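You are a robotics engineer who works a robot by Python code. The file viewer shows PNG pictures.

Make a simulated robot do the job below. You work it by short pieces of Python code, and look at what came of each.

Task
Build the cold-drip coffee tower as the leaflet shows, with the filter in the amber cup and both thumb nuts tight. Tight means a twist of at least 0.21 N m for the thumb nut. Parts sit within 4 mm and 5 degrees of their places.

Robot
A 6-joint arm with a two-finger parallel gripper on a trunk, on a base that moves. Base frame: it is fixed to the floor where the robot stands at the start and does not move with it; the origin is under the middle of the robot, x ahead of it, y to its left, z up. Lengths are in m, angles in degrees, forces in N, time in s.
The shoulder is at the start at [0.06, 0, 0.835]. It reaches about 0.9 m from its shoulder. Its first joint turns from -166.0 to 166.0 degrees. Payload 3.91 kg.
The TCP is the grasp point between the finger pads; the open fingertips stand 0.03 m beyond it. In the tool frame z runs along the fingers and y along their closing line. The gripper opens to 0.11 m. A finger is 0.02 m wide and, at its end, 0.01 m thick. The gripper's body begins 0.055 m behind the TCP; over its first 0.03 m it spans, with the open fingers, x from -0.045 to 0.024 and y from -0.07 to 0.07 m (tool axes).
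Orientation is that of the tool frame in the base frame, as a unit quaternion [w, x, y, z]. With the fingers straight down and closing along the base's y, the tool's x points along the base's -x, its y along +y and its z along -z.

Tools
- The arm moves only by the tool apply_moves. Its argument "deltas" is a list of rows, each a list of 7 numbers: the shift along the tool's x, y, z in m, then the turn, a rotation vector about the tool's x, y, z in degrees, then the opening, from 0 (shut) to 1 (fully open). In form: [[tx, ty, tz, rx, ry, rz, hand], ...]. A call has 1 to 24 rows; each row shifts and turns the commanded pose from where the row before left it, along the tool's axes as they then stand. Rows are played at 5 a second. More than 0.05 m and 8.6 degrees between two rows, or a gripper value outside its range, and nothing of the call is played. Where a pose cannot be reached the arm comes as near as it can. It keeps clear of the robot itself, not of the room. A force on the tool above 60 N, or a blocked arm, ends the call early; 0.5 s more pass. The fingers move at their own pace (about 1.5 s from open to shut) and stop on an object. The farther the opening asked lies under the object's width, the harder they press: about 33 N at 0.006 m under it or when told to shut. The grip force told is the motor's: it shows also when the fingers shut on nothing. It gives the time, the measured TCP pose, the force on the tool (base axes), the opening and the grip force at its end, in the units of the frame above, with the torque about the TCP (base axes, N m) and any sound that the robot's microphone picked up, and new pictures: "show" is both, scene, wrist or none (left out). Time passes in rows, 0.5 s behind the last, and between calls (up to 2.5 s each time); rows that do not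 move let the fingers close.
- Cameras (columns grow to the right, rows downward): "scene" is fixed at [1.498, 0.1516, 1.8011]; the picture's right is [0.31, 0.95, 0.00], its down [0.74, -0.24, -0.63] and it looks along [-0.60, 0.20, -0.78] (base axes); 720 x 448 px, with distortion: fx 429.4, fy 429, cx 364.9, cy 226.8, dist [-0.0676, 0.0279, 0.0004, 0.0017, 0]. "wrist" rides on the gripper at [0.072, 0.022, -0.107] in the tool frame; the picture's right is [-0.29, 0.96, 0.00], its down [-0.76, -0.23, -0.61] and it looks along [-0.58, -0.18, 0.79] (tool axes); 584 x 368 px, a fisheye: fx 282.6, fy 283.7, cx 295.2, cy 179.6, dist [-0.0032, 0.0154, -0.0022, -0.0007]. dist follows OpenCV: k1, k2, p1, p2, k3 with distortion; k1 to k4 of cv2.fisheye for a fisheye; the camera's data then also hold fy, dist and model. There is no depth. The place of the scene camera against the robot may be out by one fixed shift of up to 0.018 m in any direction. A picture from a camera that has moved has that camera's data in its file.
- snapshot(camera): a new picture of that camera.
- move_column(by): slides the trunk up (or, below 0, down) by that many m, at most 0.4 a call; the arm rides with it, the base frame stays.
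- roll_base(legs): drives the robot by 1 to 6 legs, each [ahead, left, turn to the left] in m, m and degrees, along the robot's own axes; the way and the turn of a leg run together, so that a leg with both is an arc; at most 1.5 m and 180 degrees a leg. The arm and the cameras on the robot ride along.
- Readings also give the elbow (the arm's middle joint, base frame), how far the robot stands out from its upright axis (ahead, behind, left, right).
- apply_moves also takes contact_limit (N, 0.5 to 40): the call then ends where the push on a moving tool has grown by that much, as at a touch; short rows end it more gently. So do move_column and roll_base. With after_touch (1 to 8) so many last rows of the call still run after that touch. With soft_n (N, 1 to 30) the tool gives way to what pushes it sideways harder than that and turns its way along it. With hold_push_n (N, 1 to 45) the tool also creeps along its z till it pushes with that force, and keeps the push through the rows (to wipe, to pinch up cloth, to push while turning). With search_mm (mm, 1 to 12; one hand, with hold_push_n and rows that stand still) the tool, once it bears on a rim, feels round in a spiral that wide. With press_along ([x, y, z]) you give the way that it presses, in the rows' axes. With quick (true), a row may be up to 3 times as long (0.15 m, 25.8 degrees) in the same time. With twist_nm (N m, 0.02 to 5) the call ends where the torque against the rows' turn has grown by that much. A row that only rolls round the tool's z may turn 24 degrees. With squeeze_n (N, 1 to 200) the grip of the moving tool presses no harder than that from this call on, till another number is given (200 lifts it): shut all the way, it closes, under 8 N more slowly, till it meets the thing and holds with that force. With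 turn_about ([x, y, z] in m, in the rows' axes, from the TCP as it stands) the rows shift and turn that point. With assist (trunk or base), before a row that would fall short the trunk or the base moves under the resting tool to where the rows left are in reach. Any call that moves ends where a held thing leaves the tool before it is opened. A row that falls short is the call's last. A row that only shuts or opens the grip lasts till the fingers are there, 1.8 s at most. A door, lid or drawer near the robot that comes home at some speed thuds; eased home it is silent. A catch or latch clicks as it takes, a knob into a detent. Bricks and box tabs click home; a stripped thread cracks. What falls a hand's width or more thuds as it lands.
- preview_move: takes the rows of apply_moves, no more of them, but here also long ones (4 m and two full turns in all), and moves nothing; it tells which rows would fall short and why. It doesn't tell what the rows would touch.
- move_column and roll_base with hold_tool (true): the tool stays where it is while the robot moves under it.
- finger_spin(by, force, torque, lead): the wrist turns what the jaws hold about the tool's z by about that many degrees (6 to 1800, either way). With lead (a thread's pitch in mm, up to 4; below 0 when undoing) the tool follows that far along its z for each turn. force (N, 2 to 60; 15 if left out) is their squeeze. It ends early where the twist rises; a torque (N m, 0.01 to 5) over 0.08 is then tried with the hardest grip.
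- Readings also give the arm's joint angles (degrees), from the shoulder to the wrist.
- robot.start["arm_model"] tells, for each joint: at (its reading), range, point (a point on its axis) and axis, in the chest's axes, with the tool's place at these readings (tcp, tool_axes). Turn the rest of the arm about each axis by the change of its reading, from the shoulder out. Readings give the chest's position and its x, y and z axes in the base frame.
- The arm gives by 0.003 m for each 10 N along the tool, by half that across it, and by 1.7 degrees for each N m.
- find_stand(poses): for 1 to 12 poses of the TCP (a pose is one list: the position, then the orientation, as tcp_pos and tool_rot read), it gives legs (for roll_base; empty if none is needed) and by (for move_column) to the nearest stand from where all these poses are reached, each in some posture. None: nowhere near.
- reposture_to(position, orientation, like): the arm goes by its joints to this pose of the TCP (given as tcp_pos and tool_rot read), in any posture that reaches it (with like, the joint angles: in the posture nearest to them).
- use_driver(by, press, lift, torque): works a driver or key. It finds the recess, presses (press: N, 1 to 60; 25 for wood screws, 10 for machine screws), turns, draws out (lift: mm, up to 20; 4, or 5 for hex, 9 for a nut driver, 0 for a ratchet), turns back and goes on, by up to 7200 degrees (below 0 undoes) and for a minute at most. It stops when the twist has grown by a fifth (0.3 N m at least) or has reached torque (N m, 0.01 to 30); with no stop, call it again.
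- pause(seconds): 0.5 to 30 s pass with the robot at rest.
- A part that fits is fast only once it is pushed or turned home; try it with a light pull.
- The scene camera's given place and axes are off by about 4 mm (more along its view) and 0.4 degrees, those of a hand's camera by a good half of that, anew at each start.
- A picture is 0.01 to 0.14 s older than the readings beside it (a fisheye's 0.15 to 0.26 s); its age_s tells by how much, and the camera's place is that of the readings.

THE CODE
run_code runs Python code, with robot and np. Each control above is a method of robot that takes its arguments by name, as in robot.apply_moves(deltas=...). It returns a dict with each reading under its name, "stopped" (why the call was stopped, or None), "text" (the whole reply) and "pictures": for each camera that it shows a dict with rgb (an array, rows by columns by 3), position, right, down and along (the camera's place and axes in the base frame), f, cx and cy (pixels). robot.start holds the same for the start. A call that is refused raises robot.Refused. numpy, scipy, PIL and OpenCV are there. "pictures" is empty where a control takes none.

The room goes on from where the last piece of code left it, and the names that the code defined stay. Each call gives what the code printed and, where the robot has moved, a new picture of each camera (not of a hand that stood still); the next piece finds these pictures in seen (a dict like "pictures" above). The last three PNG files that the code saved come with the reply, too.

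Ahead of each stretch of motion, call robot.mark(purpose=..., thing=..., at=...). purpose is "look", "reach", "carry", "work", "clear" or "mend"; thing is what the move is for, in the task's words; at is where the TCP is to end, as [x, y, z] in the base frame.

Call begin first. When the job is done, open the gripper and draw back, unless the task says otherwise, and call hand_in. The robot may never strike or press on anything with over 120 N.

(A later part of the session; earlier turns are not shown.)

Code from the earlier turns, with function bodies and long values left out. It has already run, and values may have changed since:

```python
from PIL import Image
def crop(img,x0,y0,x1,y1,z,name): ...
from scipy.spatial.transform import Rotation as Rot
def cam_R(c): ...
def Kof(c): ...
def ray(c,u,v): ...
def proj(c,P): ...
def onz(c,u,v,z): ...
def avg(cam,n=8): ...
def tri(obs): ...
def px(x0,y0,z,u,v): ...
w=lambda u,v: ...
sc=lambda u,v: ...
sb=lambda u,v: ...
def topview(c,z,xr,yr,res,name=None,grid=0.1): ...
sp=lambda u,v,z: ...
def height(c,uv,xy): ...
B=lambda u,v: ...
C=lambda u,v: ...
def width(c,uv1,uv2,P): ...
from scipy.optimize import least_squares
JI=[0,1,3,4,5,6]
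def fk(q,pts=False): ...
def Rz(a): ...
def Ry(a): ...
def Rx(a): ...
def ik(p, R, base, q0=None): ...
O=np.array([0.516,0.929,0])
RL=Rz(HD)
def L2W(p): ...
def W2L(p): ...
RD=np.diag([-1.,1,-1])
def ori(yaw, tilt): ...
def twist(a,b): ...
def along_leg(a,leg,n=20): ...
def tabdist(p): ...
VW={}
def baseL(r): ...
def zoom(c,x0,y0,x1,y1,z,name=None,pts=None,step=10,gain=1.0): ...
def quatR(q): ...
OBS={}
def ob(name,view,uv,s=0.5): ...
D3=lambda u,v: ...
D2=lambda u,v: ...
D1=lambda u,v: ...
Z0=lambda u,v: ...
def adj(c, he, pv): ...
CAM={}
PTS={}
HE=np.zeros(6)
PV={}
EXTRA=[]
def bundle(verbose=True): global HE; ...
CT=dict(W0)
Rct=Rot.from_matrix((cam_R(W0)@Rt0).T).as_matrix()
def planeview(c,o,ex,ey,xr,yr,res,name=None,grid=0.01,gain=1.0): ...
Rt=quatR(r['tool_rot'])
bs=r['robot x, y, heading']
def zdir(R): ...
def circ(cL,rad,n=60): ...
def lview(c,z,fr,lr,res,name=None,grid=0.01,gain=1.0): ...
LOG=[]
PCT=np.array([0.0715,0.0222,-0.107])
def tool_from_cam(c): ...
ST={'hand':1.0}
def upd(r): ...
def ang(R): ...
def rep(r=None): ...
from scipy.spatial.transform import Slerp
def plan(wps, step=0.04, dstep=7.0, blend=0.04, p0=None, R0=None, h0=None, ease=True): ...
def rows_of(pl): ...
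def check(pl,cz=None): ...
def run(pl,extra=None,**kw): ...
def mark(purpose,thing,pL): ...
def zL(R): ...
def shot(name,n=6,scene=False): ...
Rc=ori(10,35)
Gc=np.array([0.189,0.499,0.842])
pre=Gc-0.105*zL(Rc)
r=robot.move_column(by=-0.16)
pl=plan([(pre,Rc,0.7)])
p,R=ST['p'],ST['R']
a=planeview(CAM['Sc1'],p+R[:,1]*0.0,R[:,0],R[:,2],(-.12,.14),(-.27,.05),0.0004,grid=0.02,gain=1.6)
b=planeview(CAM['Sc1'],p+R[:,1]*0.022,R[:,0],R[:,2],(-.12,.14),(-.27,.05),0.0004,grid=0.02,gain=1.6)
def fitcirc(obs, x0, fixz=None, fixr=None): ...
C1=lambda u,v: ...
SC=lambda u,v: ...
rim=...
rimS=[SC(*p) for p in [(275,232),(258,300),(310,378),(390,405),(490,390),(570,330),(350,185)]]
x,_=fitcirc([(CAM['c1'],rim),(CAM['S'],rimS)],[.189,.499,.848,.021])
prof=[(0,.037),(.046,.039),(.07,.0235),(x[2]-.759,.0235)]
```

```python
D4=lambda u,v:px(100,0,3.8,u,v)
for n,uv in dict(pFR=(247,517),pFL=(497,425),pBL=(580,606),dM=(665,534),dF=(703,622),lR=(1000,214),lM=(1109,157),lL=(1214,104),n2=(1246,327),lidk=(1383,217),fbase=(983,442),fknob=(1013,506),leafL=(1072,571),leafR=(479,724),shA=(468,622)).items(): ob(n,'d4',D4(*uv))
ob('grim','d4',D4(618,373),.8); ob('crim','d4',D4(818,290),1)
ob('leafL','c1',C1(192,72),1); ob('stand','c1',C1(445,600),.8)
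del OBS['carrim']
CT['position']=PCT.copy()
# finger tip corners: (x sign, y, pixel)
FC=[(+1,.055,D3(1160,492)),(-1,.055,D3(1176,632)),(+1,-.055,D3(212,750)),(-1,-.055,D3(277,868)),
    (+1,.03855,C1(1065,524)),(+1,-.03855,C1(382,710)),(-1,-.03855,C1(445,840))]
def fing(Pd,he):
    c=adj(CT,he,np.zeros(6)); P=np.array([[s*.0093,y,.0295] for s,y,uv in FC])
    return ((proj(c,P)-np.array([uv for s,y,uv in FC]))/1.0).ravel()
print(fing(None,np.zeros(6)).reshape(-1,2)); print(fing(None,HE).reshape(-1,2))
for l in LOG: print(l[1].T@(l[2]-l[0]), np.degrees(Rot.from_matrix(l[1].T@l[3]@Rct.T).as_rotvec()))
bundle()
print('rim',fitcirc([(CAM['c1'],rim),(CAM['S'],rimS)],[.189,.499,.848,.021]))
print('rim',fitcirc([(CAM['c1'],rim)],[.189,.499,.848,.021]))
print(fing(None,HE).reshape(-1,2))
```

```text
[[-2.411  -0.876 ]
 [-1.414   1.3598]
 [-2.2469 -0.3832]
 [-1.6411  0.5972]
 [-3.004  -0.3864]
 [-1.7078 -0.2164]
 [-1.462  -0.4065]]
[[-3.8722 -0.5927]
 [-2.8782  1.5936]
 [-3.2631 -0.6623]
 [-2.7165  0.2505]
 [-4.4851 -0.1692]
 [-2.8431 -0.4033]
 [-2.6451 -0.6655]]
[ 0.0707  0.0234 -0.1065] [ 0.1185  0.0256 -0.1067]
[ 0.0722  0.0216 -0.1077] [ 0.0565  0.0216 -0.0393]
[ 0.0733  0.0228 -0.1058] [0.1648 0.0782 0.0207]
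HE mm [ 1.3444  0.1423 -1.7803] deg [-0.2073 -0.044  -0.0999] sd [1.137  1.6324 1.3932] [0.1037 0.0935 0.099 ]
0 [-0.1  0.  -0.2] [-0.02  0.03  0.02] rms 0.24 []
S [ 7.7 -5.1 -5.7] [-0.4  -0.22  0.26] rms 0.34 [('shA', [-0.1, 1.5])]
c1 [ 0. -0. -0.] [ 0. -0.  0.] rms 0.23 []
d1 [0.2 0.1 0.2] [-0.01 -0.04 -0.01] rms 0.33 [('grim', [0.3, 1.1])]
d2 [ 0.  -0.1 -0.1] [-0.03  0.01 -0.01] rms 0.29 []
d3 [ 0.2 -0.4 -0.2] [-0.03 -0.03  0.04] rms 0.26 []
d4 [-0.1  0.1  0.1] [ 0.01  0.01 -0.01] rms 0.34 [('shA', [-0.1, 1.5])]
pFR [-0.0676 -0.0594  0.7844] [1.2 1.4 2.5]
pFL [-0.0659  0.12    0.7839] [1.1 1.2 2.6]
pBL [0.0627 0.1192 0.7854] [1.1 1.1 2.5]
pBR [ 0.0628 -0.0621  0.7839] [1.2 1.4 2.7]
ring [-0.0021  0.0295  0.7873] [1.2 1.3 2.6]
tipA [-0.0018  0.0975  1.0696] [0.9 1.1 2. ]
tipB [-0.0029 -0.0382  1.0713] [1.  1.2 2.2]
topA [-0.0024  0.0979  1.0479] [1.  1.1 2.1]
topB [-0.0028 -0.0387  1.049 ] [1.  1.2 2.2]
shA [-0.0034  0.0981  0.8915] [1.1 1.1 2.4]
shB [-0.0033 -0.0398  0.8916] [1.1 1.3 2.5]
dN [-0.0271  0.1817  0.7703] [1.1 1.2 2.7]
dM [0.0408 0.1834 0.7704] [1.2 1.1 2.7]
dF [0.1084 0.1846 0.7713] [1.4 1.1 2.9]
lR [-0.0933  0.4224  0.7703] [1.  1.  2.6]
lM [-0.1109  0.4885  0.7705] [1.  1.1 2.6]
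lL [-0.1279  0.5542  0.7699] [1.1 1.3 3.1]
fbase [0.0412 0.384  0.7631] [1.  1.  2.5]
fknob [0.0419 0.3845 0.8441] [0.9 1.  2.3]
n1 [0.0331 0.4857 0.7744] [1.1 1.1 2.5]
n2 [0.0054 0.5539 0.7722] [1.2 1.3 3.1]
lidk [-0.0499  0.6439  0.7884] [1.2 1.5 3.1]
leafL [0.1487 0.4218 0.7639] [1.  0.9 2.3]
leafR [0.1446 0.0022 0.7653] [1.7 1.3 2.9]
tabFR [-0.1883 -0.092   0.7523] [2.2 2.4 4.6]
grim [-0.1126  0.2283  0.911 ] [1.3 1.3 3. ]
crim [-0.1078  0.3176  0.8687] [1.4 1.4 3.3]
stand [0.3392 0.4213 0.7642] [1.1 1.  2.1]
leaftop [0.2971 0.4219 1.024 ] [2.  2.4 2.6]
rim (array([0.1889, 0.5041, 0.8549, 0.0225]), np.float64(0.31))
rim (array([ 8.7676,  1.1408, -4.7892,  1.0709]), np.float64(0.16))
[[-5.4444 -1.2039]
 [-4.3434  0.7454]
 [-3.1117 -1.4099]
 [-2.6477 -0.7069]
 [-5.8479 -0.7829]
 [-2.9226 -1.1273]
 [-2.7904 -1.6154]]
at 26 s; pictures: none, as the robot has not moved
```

```python
PCT=np.array([0.0718,0.0222,-0.1068]); CT['position']=PCT.copy()
def fing(Pd,he,ret=False):
    c=adj(CT,he,np.zeros(6)); uv=np.array([uv for s,y,uv in FC])
    def g(k): return np.r_[((proj(c,np.array([[s*(.0095+k[0]),y+np.sign(y)*k[1],.03+k[2]] for s,y,_ in FC]))-uv)/0.8).ravel(),k/np.array([.0006,.0005,.0007])]
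    r0=g(np.zeros(3)); J=np.stack([(g(np.eye(3)[i]*1e-4)-r0)/1e-4 for i in range(3)],1); k=-np.linalg.lstsq(J,r0,rcond=None)[0]
    return (k,r0+J@k) if ret else r0+J@k
EXTRA[:]=[fing]
bundle(); print(fing(None,HE,True))
xr,e=fitcirc([(CAM['c1'],rim),(CAM['S'],rimS)],[.189,.499,.848,.021]); print(xr,e)
prof=[(0,.034),(.004,.038),(.05,.039),(.074,.0235),(xr[2]-.760,.0235)]
zoom(CAM['c1'],230,0,360,130,7,'b.png',pts=[(circ((xr[0],xr[1],.760+h),rr),(255,0,0)) for h,rr in prof],gain=1.3)
zoom(CAM['S'],340,175,380,222,20,'a.png',pts=[(circ((xr[0],xr[1],.760+h),rr),(255,0,0)) for h,rr in prof],gain=1.6)
```

```text
HE mm [-1.3353 -0.1523 -1.2648] deg [-0.1824  0.1225 -0.0663] sd [0.299  0.5311 1.073 ] [0.0935 0.0665 0.0896]
0 [-0.2  0.2 -0.1] [0.01 0.03 0.03] rms 0.23 []
S [ 6.5 -3.1 -4.6] [-0.42 -0.31  0.32] rms 0.34 [('shA', [-0.1, 1.5])]
c1 [ 0.1 -0.1 -0.1] [-0.   -0.01  0.  ] rms 0.57 []
d1 [0.2 0.2 0.2] [-0.   -0.03  0.  ] rms 0.31 []
d2 [ 0.1  0.  -0.1] [-0.01  0.01 -0.01] rms 0.3 []
d3 [ 0.1 -0.4 -0.1] [-0.01 -0.02  0.05] rms 0.29 []
d4 [-0.2  0.1  0.1] [ 0.01  0.02 -0.01] rms 0.36 [('shA', [-0.1, 1.6])]
pFR [-0.0676 -0.0601  0.7835] [1.2 1.2 1.9]
pFL [-0.0661  0.1193  0.7834] [1.  1.1 2. ]
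pBL [0.0625 0.1186 0.7846] [1.1 1.  2. ]
pBR [ 0.0628 -0.0627  0.7828] [1.2 1.3 2.2]
ring [-0.0022  0.0288  0.7865] [1.1 1.2 2.1]
tipA [-0.0016  0.0966  1.069 ] [0.9 0.9 1.3]
tipB [-0.0024 -0.0391  1.0706] [0.9 1.  1.5]
topA [-0.0023  0.0969  1.0473] [1.  0.9 1.4]
topB [-0.0024 -0.0396  1.0482] [0.9 1.  1.4]
shA [-0.0035  0.0973  0.8909] [1.1 0.9 1.8]
shB [-0.0032 -0.0405  0.8907] [1.1 1.1 1.8]
dN [-0.0274  0.181   0.7698] [1.1 1.1 2.1]
dM [0.0406 0.1828 0.7698] [1.2 1.  2.2]
dF [0.1081 0.1841 0.7707] [1.4 1.1 2.4]
lR [-0.0938  0.4216  0.7703] [0.9 0.9 2.1]
lM [-0.1115  0.4877  0.7705] [0.9 0.9 2.1]
lL [-0.1285  0.5533  0.7699] [1.1 1.2 2.7]
fbase [0.0408 0.3833 0.7627] [0.9 0.9 2. ]
fknob [0.0415 0.3837 0.8438] [0.9 0.8 1.7]
n1 [0.0327 0.4851 0.774 ] [1.1 1.1 2. ]
n2 [0.0048 0.5533 0.7722] [1.1 1.3 2.7]
lidk [-0.0506  0.6432  0.7885] [1.1 1.4 2.7]
leafL [0.1485 0.4209 0.7635] [1.  0.8 1.7]
leafR [0.1444 0.0018 0.7644] [1.7 1.2 2.5]
tabFR [-0.1882 -0.0927  0.7515] [2.2 2.3 4.3]
grim [-0.1129  0.2273  0.9107] [1.3 1.1 2.5]
crim [-0.1083  0.3166  0.8686] [1.4 1.3 2.8]
stand [0.3394 0.4206 0.7631] [1.1 1.  1.5]
leaftop [0.2969 0.4217 1.0233] [2.  2.4 2.1]
(array([-0.0004,  0.0005, -0.    ]), array([-0.437 , -0.0941,  0.3561,  1.4113, -0.379 , -0.3001, -0.2488, -0.0064, -0.6628,  0.2893,  0.1625,  0.0869, -0.1564, -1.154 , -0.6604,  1.0629, -0.0652]))
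[0.1893 0.5023 0.8539 0.0225] 0.39
at 26 s; pictures: b.png, a.png
```

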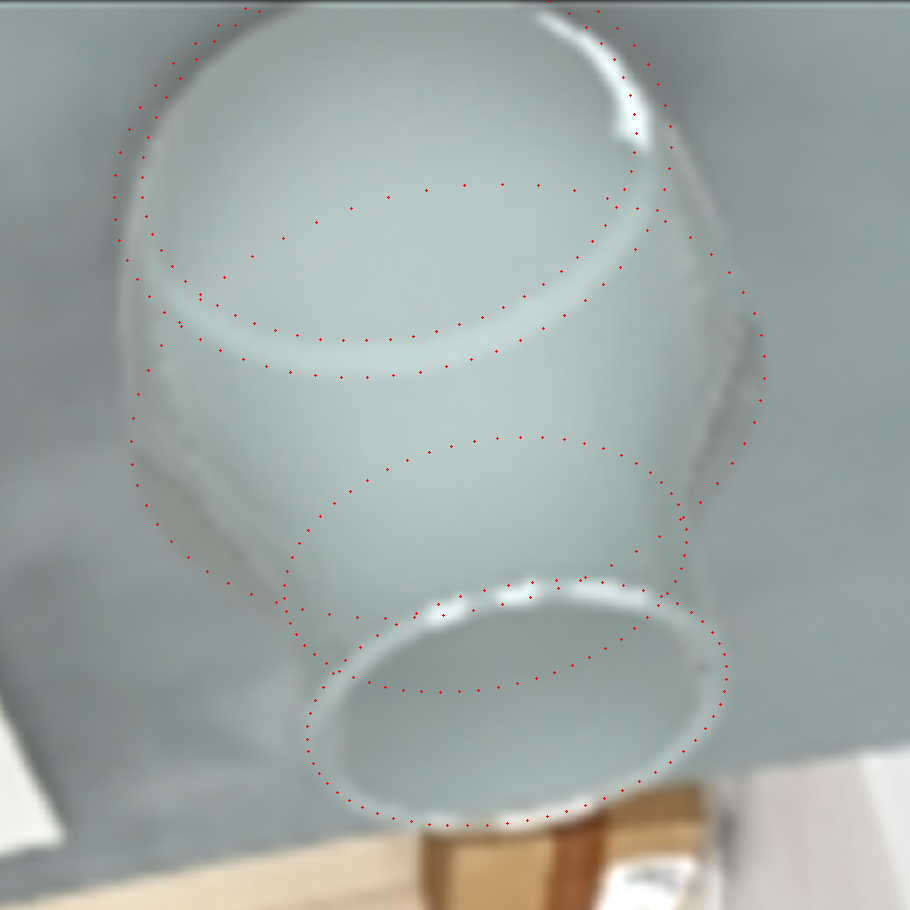

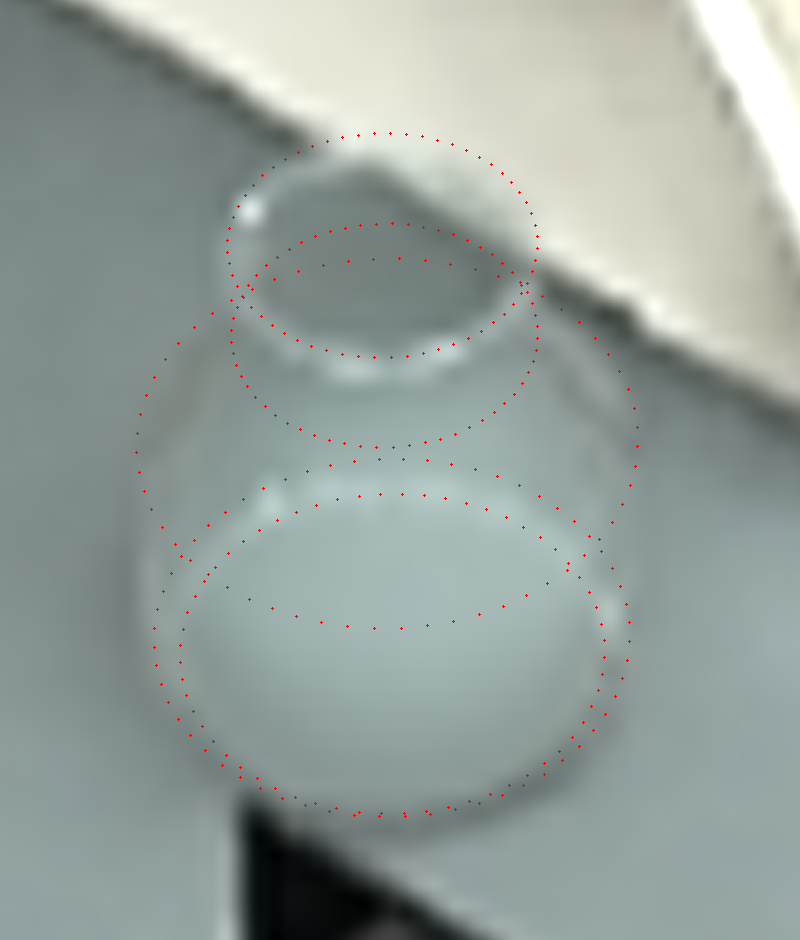

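```python
Gc=np.array([0.1885,0.502,0.8475]); tc=Gc-0.022*zL(Rc)
mark('reach','carafe',tc)
pl=plan([(tc-0.03*zL(Rc),Rc,0.62),(tc,Rc,0.56)],step=0.025)
run(pl,extra=[[0,0,0,0,0,0,0.56],[0,0,0,0,0,0,0.0],[0,0,0,0,0,0,0.0]],squeeze_n=22)
shot('c2',scene=True); zoom(CAM['c2'],200,0,420,200,5,'a.png',pts=[(circ((Gc[0],Gc[1],.760+h),rr),(255,0,0)) for h,rr in prof],gain=1.3)
```

```text
t 28.1 stop None | L [0.1778 0.501  0.8654] read [0.1777 0.5005 0.8648] yaw/tilt/roll [10.35 34.73 -0.27] | F(L) [-0.4 -0.6  1.2] T(L) [ 0.03 -0.03  0.  ] w 0.0469 g 19.5 q [-28.6, 64.0, 0.0, 39.3, -14.1, 44.0, 24.4] cz 0.955
    {'mean force': [0.06, -0.05, 0.11], "joints allow a turn about the tool's z of": [140.0, -190.0]}
at 28 s; pictures: scene, wrist, a.png
```

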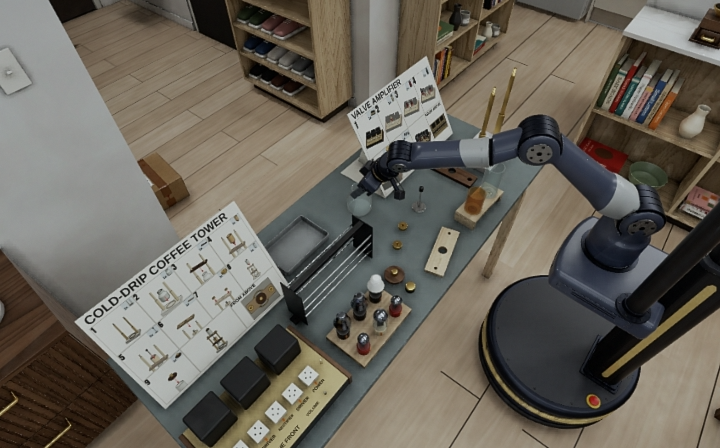

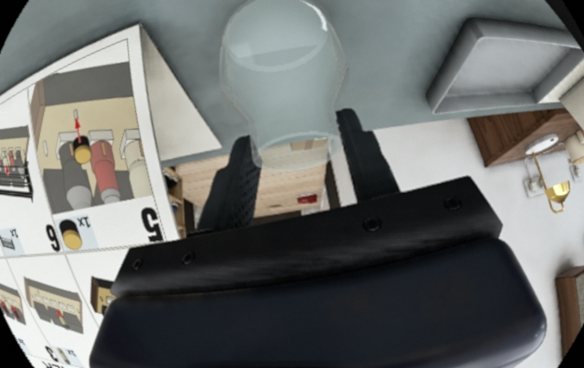

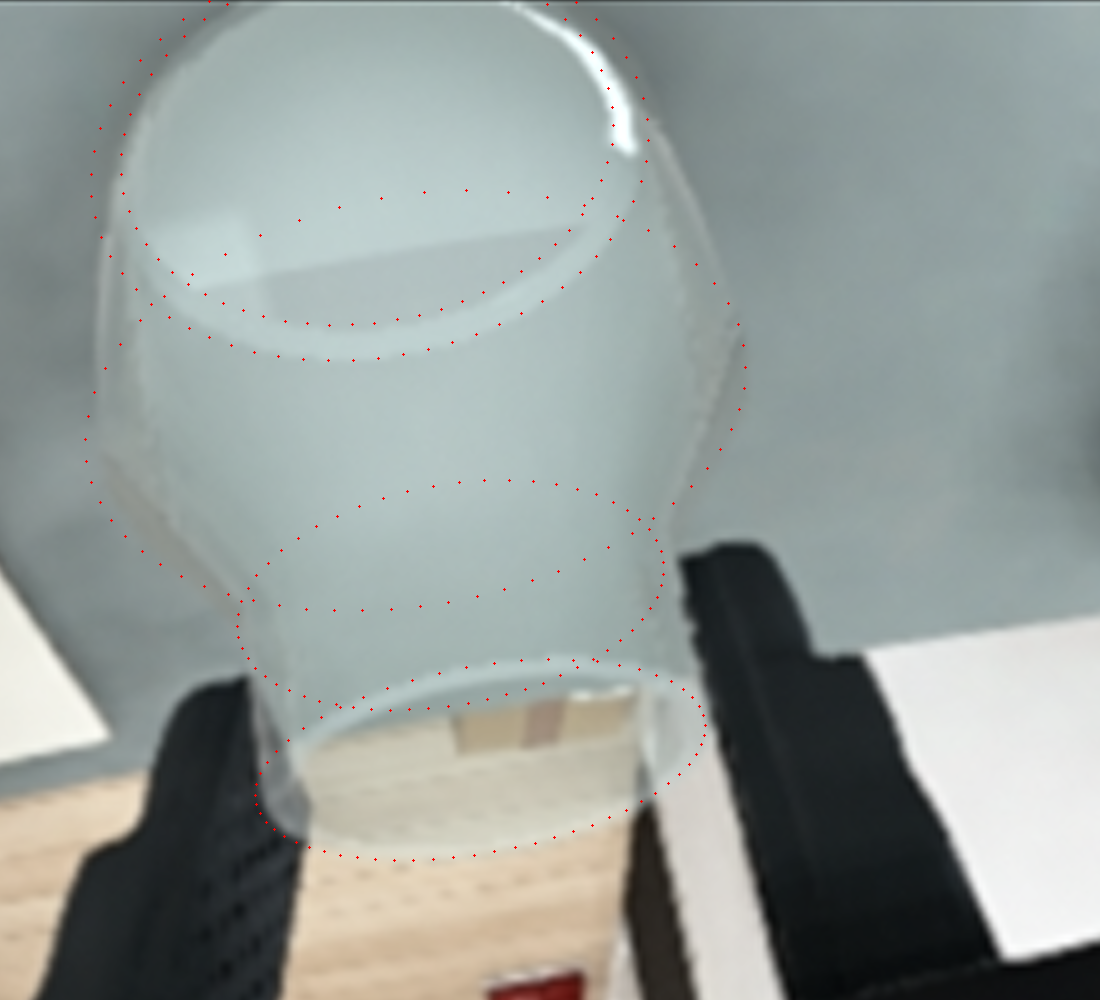

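```python
def oriE(y,t,ro): return RL@Rz(y)@Ry(-t)@Rx(ro)@RD
ST['cp']=tc+np.array([.0008,.0009,-.0008]); ST['cR']=oriE(10.17,34.81,0.04)
_plan=plan
def plan(wps,**k):
    k.setdefault('p0',ST['cp']); k.setdefault('R0',ST['cR']); return _plan(wps,**k)
def anchor(): ST['cp']=W2L(ST['p']); ST['cR']=ST['R'].copy()
def run(pl,extra=None,pre=None,**kw):
    rows=(pre or [])+(rows_of(pl) if pl is not None else [])+(extra or [])
    for i in range(0,len(rows),24):
        ch=rows[i:i+24]; r=robot.apply_moves(deltas=ch,show='wrist',**kw); ST['hand']=ch[-1][6]; upd(r)
        for w_ in ch:
            ST['cp']=ST['cp']+RL.T@ST['cR']@np.array(w_[:3]); ST['cR']=ST['cR']@Rot.from_rotvec(w_[3:6],degrees=True).as_matrix()
        if r['stopped']: anchor(); break
    rep(); print('   meas-cmd mm',np.round((W2L(ST['p'])-ST['cp'])*1e3,1),'deg(L)',np.round(RL.T@Rot.from_matrix(ST['R']@ST['cR'].T).as_rotvec(degrees=True),2)); return r
def still(n,h=None): return [[0,0,0,0,0,0,ST['hand'] if h is None else h]]*n
def toT(PL): return (L2W(PL)-ST['p'])@ST['R']
def fromT(PT_): return W2L(ST['p']+ST['R']@np.array(PT_))
car_T=toT(Gc); Rgr=ST['R'].copy(); print(car_T)
def yawed(R,a): return Rz(a)@R
def tcp_for(GL,R,offT): return np.array(GL)-RL.T@R@offT
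R1=yawed(Rgr,-10.35); TC=np.array([-0.0024,0.0288])
wp=[(tcp_for((.186,.501,.90),Rgr,car_T),Rgr),(tcp_for((.08,.41,1.02),Rgr,car_T),Rgr),(tcp_for((-.10,.18,1.035),R1,car_T),R1),(tcp_for((-.11,.029,1.0),R1,car_T),R1),(tcp_for((-.06,TC[1],.91),R1,car_T),R1),(tcp_for((TC[0],TC[1],.89),R1,car_T),R1)]
pl=plan(wp,step=0.042); check(pl)
mark('carry','carafe',wp[-1][0]); run(pl,extra=still(1) if len(pl[1])<23 else None)
shot('c3',scene=True)
g=fromT(car_T); print(g)
def tower_pts():
    o=[]
    for nm in 'AB':
        q=W2L(PTS['top'+nm]); o+=[circ((q[0],q[1],.7835),.0105,24),circ((q[0],q[1],.891),.0105,24),circ((q[0],q[1],1.0475),.0075,24),circ((q[0],q[1],1.07),.004,16)]
    return np.vstack(o+[circ((TC[0],TC[1],.787),.0425)])
zoom(CAM['c3'],100,0,500,220,3.8,'a.png',pts=[(tower_pts(),(0,0,255))]+[(circ((g[0],g[1],g[2]-.0875+h),rr),(255,0,0)) for h,rr in prof])
zoom(CAM['Sc3'],440,60,560,200,7,'b.png',gain=1.3)
```

```text
[ 0.0014 -0.0008  0.0208]
rows 22 max step [ 8.  7.  7.  7.  6. 12.  0.] min [-29.  -2.  38. -13.  26. -50.   0.] max [ 28.  63. 105.  32.  49.  23.   0.]
t 33.5 stop None | L [-0.0151  0.0281  0.9087] read [-0.0137  0.0285  0.9091] yaw/tilt/roll [ 0.06 34.64 -0.46] | F(L) [ 0.3 -0.1 -1.5] T(L) [-0.01  0.03 -0.02] w 0.0468 g 19.2 q [22.0, 27.6, 0.0, 96.7, 29.6, 26.3, -46.4] cz 0.9567
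    {"joints allow a turn about the tool's z of": [220.0, -120.0]}
   meas-cmd mm [-2.  -1.6  0.8] deg(L) [-0.16  0.09 -0.05]
[-0.0045  0.0271  0.8908]
at 34 s; pictures: scene, wrist, a.png, b.png
```

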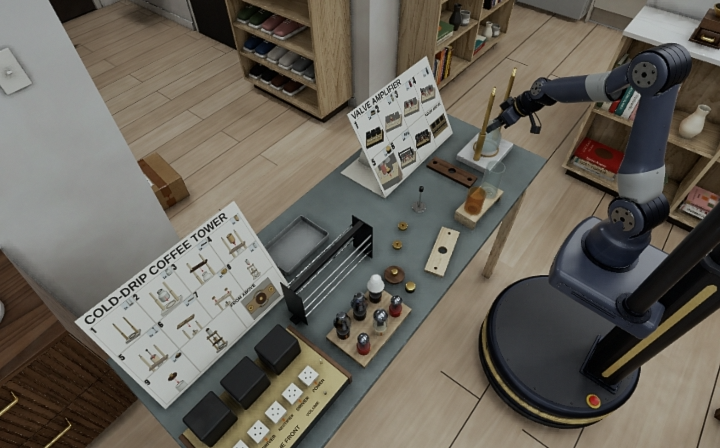

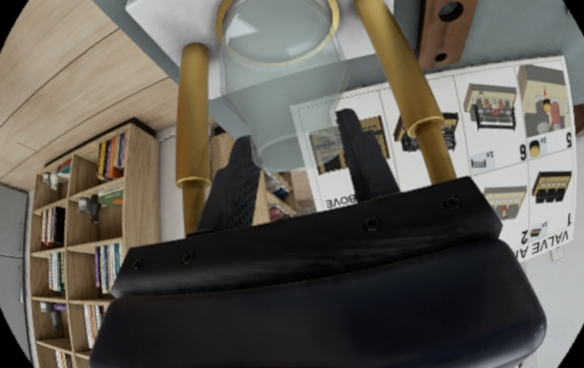

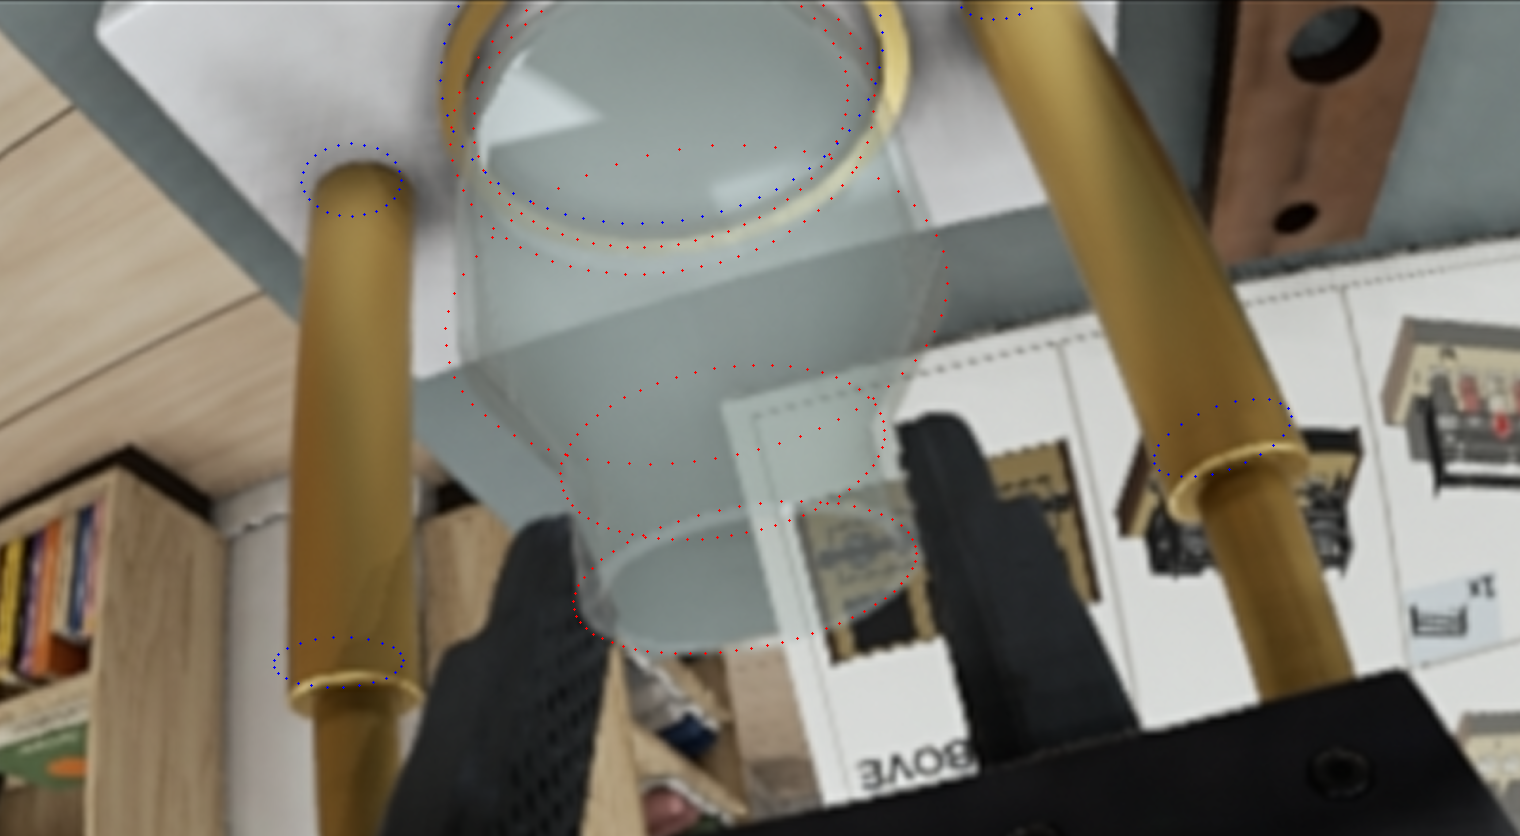

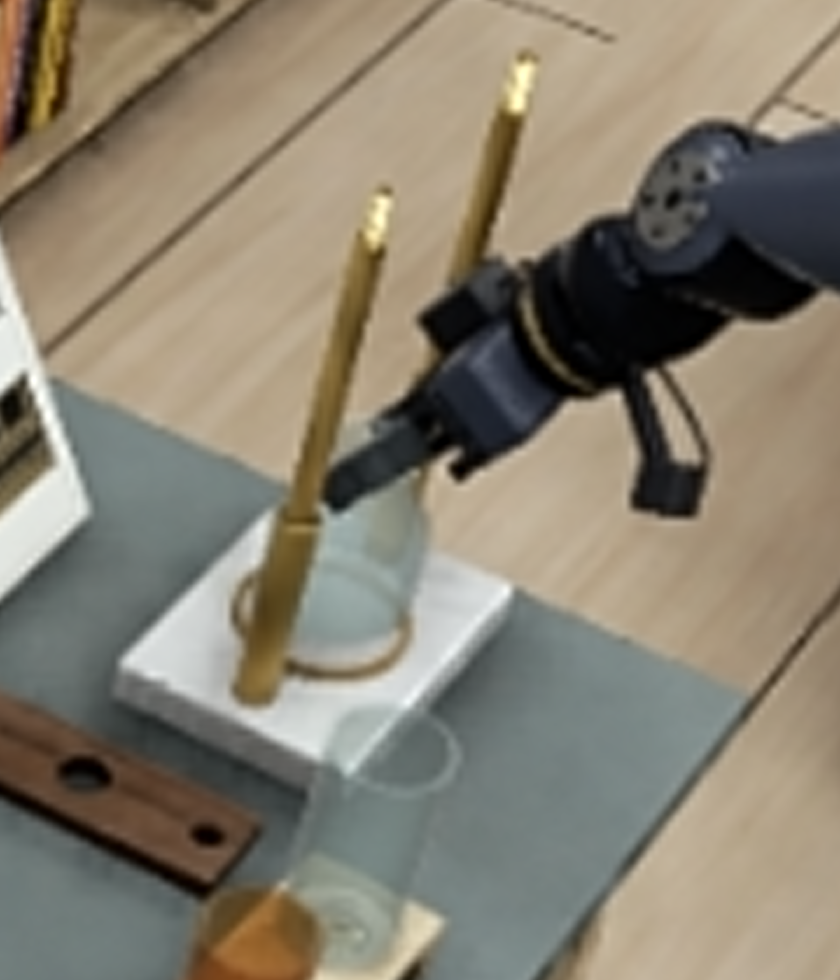

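```python
C3=lambda u,v:px(100,0,3.8,u,v)
for n,uv in dict(shB=(357,699),shA=(1240,480),dM=(1334,43),dF=(1296,217),pFR=(97,37),leafR=(721,403)).items(): ob(n,'c3',C3(*uv),.7)
ob('leafL','c2',px(0,0,1,139.5,22),1); ob('stand','c2',px(200,0,5,110,738),.8)
for n in('shA','shB'):
    for v in ('d2','d3','d4'): 
        if v in OBS[n]: OBS[n][v]=(*OBS[n][v][:2],1.2)
for sg in [(0.0003,0.0005),(0.001,0.0015)]:
    for v in VW:
        if v!='S': VW[v]['sig']=sg
    bundle(['ring','shA','shB','topA','topB','dM','dF','pFR','leafR','leafL','lM'])
ringpts=[C3(*p) for p in [(490,195),(560,232),(650,243),(760,220),(850,165),(895,90),(895,30),(457,90),(482,10)]]
print(fitcirc([(CAM['c3'],ringpts)],[0,.03,.787,.0425],fixz=0.787))
```

```text
HE mm [-1.6466 -0.1052 -2.4421] deg [-0.3143  0.194  -0.088 ] sd [0.2491 0.5104 0.772 ] [0.0545 0.0411 0.0684]
0 [-0.1  0.1 -0. ] [0.   0.01 0.01] rms 0.26 []
S [ 7.  -2.3 -5.3] [-0.34 -0.25  0.42] rms 0.26 []
c1 [ 0.1 -0.1 -0.1] [-0.   -0.01  0.  ] rms 0.82 [('leafL', [1.3, -0.5])]
c2 [-0.1 -0.   0.1] [-0.    0.01  0.  ] rms 0.73 [('leafL', [-0.4, 1.3])]
c3 [ 0.1  0.5 -0.1] [ 0.   -0.   -0.02] rms 0.51 [('pFR', [-1.0, -1.1])]
d1 [ 0.2 -0.1  0.1] [-0.02 -0.03 -0.01] rms 0.3 []
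d2 [-0.2 -0.1 -0. ] [-0.01  0.03 -0.01] rms 0.49 [('shB', [-0.3, 2.1])]
d3 [ 0.1 -0.2 -0.1] [-0.01 -0.02  0.03] rms 0.41 [('shA', [-0.1, 1.2]), ('shB', [-0.1, 1.6])]
d4 [-0.1  0.1  0.1] [ 0.01  0.01 -0.  ] rms 0.67 [('pFR', [0.1, 1.1]), ('shA', [-0.4, 3.4])]
pFR [-0.0654 -0.0589  0.7876] [0.9 0.8 1.3]
ring [-0.0016  0.0294  0.7893] [1.  0.9 1.7]
topA [-0.0019  0.0971  1.0493] [0.9 0.7 1.2]
topB [-0.0019 -0.0394  1.0499] [0.8 0.8 1.2]
shA [-0.0019  0.0973  0.8972] [0.8 0.8 0.8]
shB [-0.0007 -0.039   0.8968] [1.1 0.7 0.8]
dM [0.0406 0.1835 0.7721] [0.8 0.8 1.1]
dF [0.1081 0.1849 0.7731] [0.9 0.9 1.3]
lM [-0.1114  0.4875  0.7733] [0.8 0.8 1.6]
leafL [0.148  0.4213 0.7646] [0.9 0.6 1.2]
leafR [0.1448 0.0028 0.7672] [1.3 0.8 1.4]
HE mm [-1.2769 -0.1688 -1.3107] deg [-0.2272  0.0945 -0.1296] sd [0.3171 0.5454 1.0477] [0.0955 0.0793 0.0947]
0 [-0.4  0.5 -0.2] [0.01 0.04 0.05] rms 0.25 []
S [ 8.7 -4.6 -6.3] [-0.28 -0.21  0.41] rms 0.26 []
c1 [ 0.5 -0.6 -0.5] [-0.01 -0.03  0.02] rms 0.35 []
c2 [-0.3 -0.1  0.4] [-0.    0.01  0.01] rms 0.29 []
c3 [ 0.6  1.9 -0.4] [-0.02 -0.01 -0.08] rms 0.35 []
d1 [ 0.5 -0.   0.3] [-0.02 -0.05 -0.02] rms 0.26 []
d2 [-0.1 -0.3 -0.2] [-0.03  0.04 -0.01] rms 0.42 [('shB', [-0.2, 1.7])]
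d3 [-0.2 -0.8  0. ] [-0.    0.    0.11] rms 0.37 [('shA', [-0.3, 1.2]), ('shB', [-0.4, 1.4])]
d4 [-0.5 -0.1  0.6] [0.01 0.03 0.02] rms 0.63 [('shA', [-0.4, 3.3])]
pFR [-0.0654 -0.0599  0.7867] [1.2 1.2 1.6]
ring [-0.001   0.0287  0.7883] [1.2 1.2 1.9]
topA [-0.0013  0.0969  1.0483] [1.1 1.  1.3]
topB [-0.0014 -0.0396  1.0494] [1.  1.  1.4]
shA [-0.0013  0.0965  0.8959] [1.  1.1 1.2]
shB [-0.0007 -0.0401  0.8958] [1.3 1.1 1.2]
dM [0.0411 0.1827 0.7705] [1.1 1.1 1.5]
dF [0.109  0.184  0.7712] [1.2 1.2 1.7]
lM [-0.1108  0.4871  0.7705] [1.1 1.1 2.1]
leafL [0.1491 0.421  0.763 ] [1.1 0.9 1.6]
leafR [0.1458 0.0013 0.7652] [1.6 1.2 1.8]
(array([0.0024, 0.028 , 0.787 , 0.0437]), np.float64(0.66))
at 34 s; pictures: none, as the robot has not moved
```

```python
def toolpose(v):
    c=adj(VW[v],np.zeros(6),PV.get(v,np.zeros(6))); return tool_from_cam(c)
def settrue(v): ST['p'],ST['R']=toolpose(v)
_shot=shot
def shot(name,n=6,scene=False):
    c=_shot(name,n,scene); VW[name]['sig']=(0.001,0.0015); return c
settrue('c3'); g=fromT(car_T); print(g, 'axis',RL.T@ST['R']@Rgr.T@[0,0,1])
TC=np.array([-0.001,0.0283])
def tower_pts(zp=.7855,zs=.896,zt=1.049,ztip=1.071):
    o=[]
    for s in (1,-1):
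        q=TC+s*0.068*np.array([np.sin(TY),np.cos(TY)]); o+=[circ((q[0],q[1],zp),.0105,24),circ((q[0],q[1],zs),.0105,24),circ((q[0],q[1],zt),.0075,24),circ((q[0],q[1],ztip),.004,16)]
    return np.vstack(o+[circ((TC[0],TC[1],zp),.041),circ((TC[0],TC[1],zp+.004),.041),circ((TC[0],TC[1],zp+.004),.045)])
TY=0.0
zoom(CAM['c3'],170,0,450,200,5.4,'a.png',pts=[(tower_pts(),(0,0,255))]+[(circ((g[0],g[1],g[2]-.0875+h),rr),(255,0,0)) for h,rr in prof])
```

```text
[-0.006   0.0257  0.8903] axis [0.0015 0.0025 1.    ]
at 34 s; pictures: a.png
```

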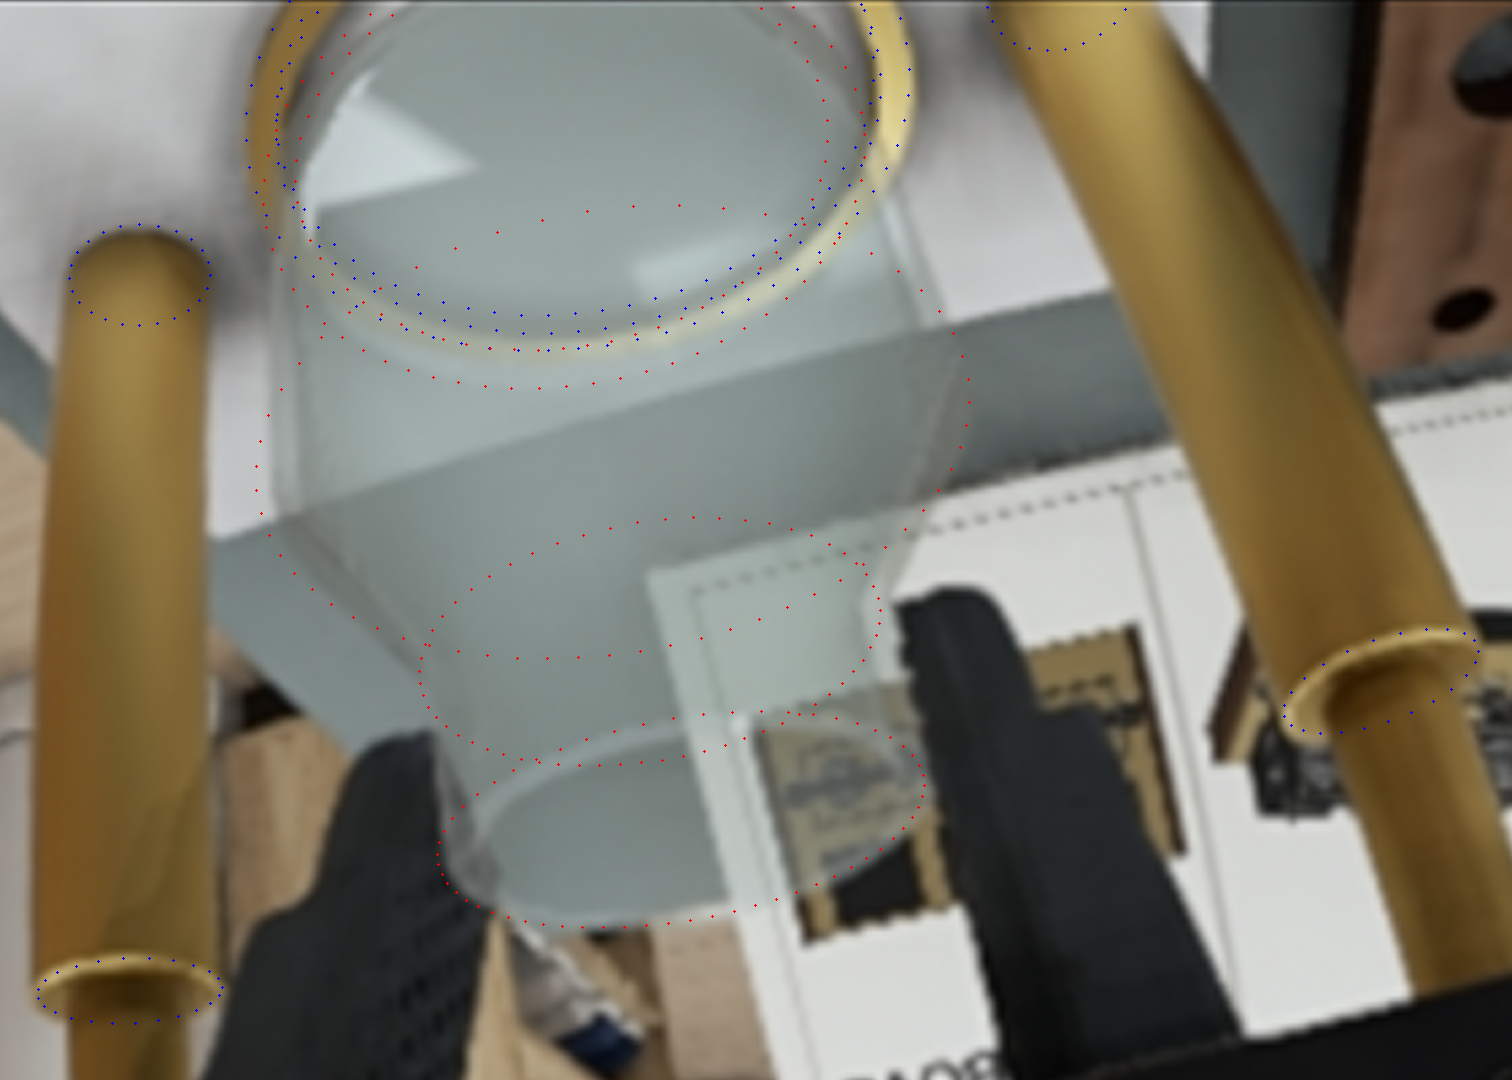

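```python
def rel(d): return ST['cp']+np.array(d,float)
mark('carry','carafe',rel((.005,.002,-.0175)))
pl=plan([(rel((.005,.002,-.007)),None),(rel((.005,.002,-.0215)),None)],step=0.004,blend=0.003,ease=False)
r=run(pl,contact_limit=3.5); print(r['text'][-300:])
shot('c4'); print(fromT(car_T))
g=fromT(car_T)
zoom(CAM['c4'],170,0,450,200,5.4,'a.png',pts=[(tower_pts(),(0,0,255))]+[(circ((g[0],g[1],g[2]-.0875+h),rr),(255,0,0)) for h,rr in prof])
```

```text
t 35.1 stop stopped in row 6: the force on the tool changed by as much as was asked; the commanded pose now lies on the row's line, as far along as the tool got | L [-0.0105  0.0321  0.8963] read [-0.0106  0.03    0.896 ] yaw/tilt/roll [-0.02 34.52 -0.42] | F(L) [ 0.4  0.6 -0.5] T(L) [0.01 0.   0.  ] w 0.0468 g 19.2 q [21.4, 29.5, 0.0, 96.7, 31.0, 24.5, -47.7] cz 0.9566
    {"joints allow a turn about the tool's z of": [220.0, -120.0], 'stopped in row 6': "the force on the tool changed by as much as was asked; the commanded pose now lies on the row's line, as far along as the tool got"}
   meas-cmd mm [0. 0. 0.] deg(L) [0. 0. 0.]
, 0.296, 0.296]
chest position: [1.0881, 1.0816, 0.9566]
chest axes: [[-0.8455, -0.5339, -0.0007], [0.5339, -0.8455, -0.0001], [-0.0005, -0.0005, 1.0]]
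stopped in row 6: the force on the tool changed by as much as was asked; the commanded pose now lies on the row's line, as far along as the tool got
[0.0001 0.0311 0.8784]
at 35 s; pictures: scene, wrist, a.png
```

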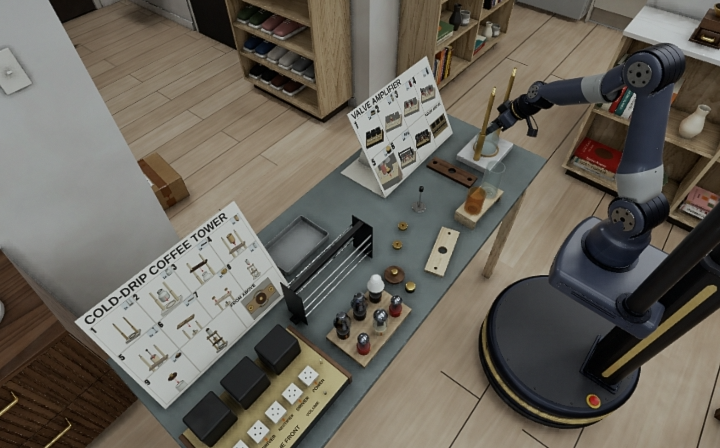

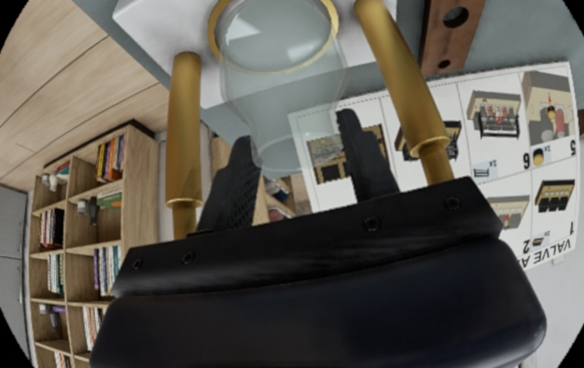

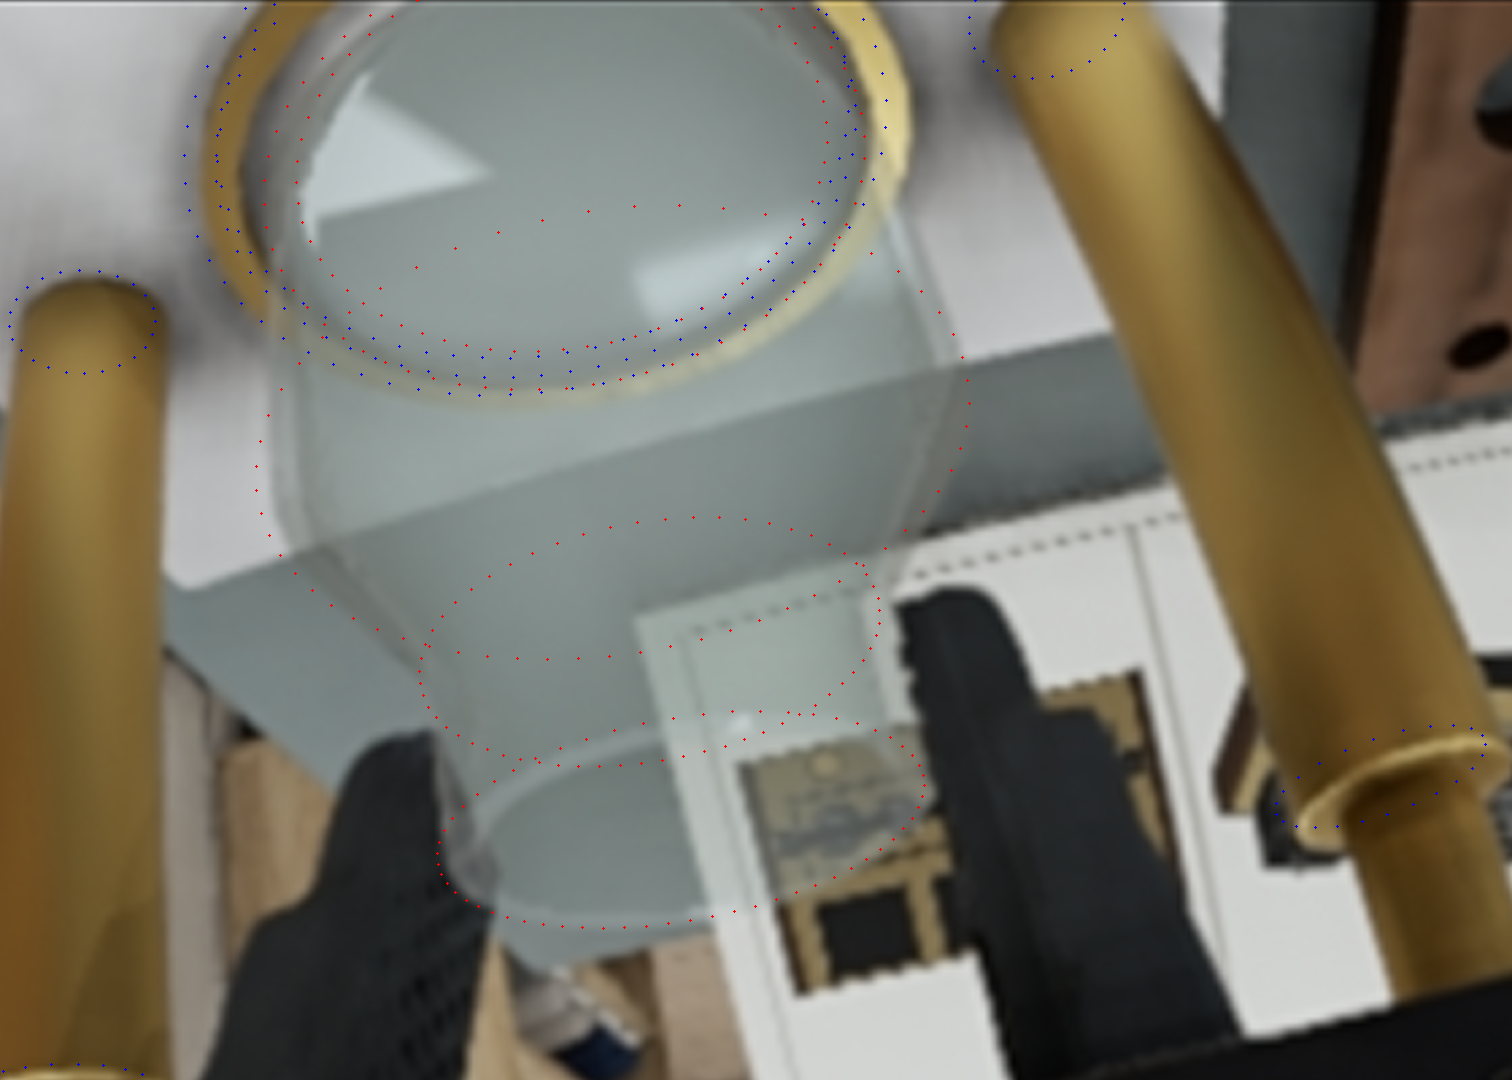

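```python
from scipy.ndimage import map_coordinates
def sil(c,qL,rad,z0,z1,n=12):
    # two silhouette lines of an upright cylinder, in L coords
    cp=W2L(c['position']); d=np.array(qL[:2])-cp[:2]; D=np.linalg.norm(d); d/=D; t=np.array([-d[1],d[0]]); a=rad/D; o=[]
    for s in (1,-1):
        p=np.array(qL[:2])+rad*(s*np.sqrt(1-a*a)*t-a*d); o.append(np.array([[p[0],p[1],z] for z in np.linspace(z0,z1,n)]))
    return o
def arcL(cL,rad,a0=0,a1=360,n=24):
    t=np.radians(np.linspace(a0,a1,n,endpoint=(a1-a0)<360)); return np.stack([cL[0]+rad*np.cos(t),cL[1]+rad*np.sin(t),np.full(n,cL[2])],1)
def LW(P): return O+np.asarray(P)@RL.T
def find_edges(c,curve,rng=3.0,thr=4.0):
    uv=proj(c,LW(curve)); tg=np.gradient(uv,axis=0); nr=np.stack([tg[:,1],-tg[:,0]],1); nr/=np.linalg.norm(nr,axis=1)[:,None]+1e-9
    tg=np.stack([-nr[:,1],nr[:,0]],1); s=np.arange(-rng-1,rng+1.01,0.25); img=c['f32']; out=[]
    for i in range(len(uv)):
        if not(3<uv[i,0]<img.shape[1]-4 and 3<uv[i,1]<img.shape[0]-4): continue
        pr=0
        for k in (-1,0,1):
            xy=uv[i]+s[:,None]*nr[i]+k*tg[i]; pr=pr+np.stack([map_coordinates(img[:,:,ch],[xy[:,1],xy[:,0]],order=1,mode='nearest') for ch in range(3)],1)/3
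        g=np.linalg.norm(pr[6:]-pr[:-6],axis=1)/1.5; ss=s[3:-3]; j=int(np.argmax(g*np.exp(-0.5*(ss/rng/1.2)**2)))
        if g[j]<thr or j<2 or j>len(g)-3: continue
        lo,hi=max(0,j-4),min(len(g),j+5); wv=np.clip(g[lo:hi]-0.5*g[j],0,None); e=(wv@ss[lo:hi])/wv.sum()
        out.append((i,uv[i]+e*nr[i],nr[i]))
    return out
def edgefit(models,x0,sig,rngs=(5,3,2),thr=4.0):
    # models: function x -> list of (cam, curve in L); sig: prior sigmas about x0
    x=np.array(x0,float); x0=x.copy(); sig=np.array(sig,float)
    for rg in rngs:
        E=[find_edges(c,cv,rg,thr) for c,cv in models(x)]
        def f(x):
            res=[(x-x0)/sig*0.4]
            for (c,cv),e in zip(models(x),E):
                if e:
                    uv=proj(c,LW(cv[[i for i,_,_ in e]])); res.append(((uv-np.array([p for _,p,_ in e]))*np.array([n for _,_,n in e])).sum(1))
            return np.concatenate(res)
        s=least_squares(f,x,x_scale=np.minimum(sig,1e-2),loss='cauchy',f_scale=0.5); x=s.x
    rs=s.fun[len(x):]; 
    return x,dict(n=len(rs),med=round(float(np.median(np.abs(rs))),2),out=int((np.abs(rs)>1).sum()))
def posts(c,ctr,yaw,half,r1,zs,zr1,zr2=None,r2=.0075,sh=True):
    o=[]
    for s in (1,-1):
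        q=np.array(ctr)+s*half*np.array([np.sin(yaw),np.cos(yaw)])
        if zr1: o+=sil(c,q,r1,*zr1)
        if zr2: o+=sil(c,q,r2,*zr2)
    return [(c,k) for k in o]
c4=CAM['c4']; c3=CAM['c3']
for c in (c3,c4):
    m=lambda x: posts(c,x[:2],0,0.068,x[2],.896,(.795,.89))
    x,info=edgefit(m,[TC[0],TC[1],.0105],[.005,.005,.001],rngs=(6,4,2)); print(x,info)
xt=x
m=lambda x:[(c4,arcL((xt[0],xt[1],x[0]),x[1],60,150,10)),(c4,arcL((xt[0],xt[1],x[0]),x[1],-130,-60,10))]
print(edgefit(m,[.789,.045],[.003,.002]))
r=robot.pause(seconds=0.6); print(r['text'][:200],np.array(r['force'])@RL)
TCs=TC.copy(); TC=xt[:2].copy()
zoom(c4,195,0,375,110,8.5,'a.png',pts=[(tower_pts(),(0,0,255))],gain=1.2); TC=TCs
CAM['Sc4']=adj(avg('scene',8),np.zeros(6),PV['S']); zoom(CAM['Sc4'],462,120,516,174,18,'b.png',gain=1.3)
```

```text
[-0.0012  0.0281  0.0108] {'n': 46, 'med': 0.12, 'out': 2}
[-0.0008  0.0301  0.0108] {'n': 48, 'med': 0.19, 'out': 1}
(array([0.7867, 0.0446]), {'n': 11, 'med': 0.93, 'out': 4})
time_s: 35.7
tcp_pos: [0.5416, 0.9096, 0.8963]
tool_rot: [0.084, 0.914, 0.274, -0.287]
force: [0.1, 1.2, -1.0]
mean force: [-0.1, 0.64, -1.39]
ft_torque: [0.08, -0.05, 0.03]
gripper_width: 0.0468
gras [-0.7474 -0.9442 -1.    ]
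at 36 s; pictures: scene, wrist, a.png, b.png
```

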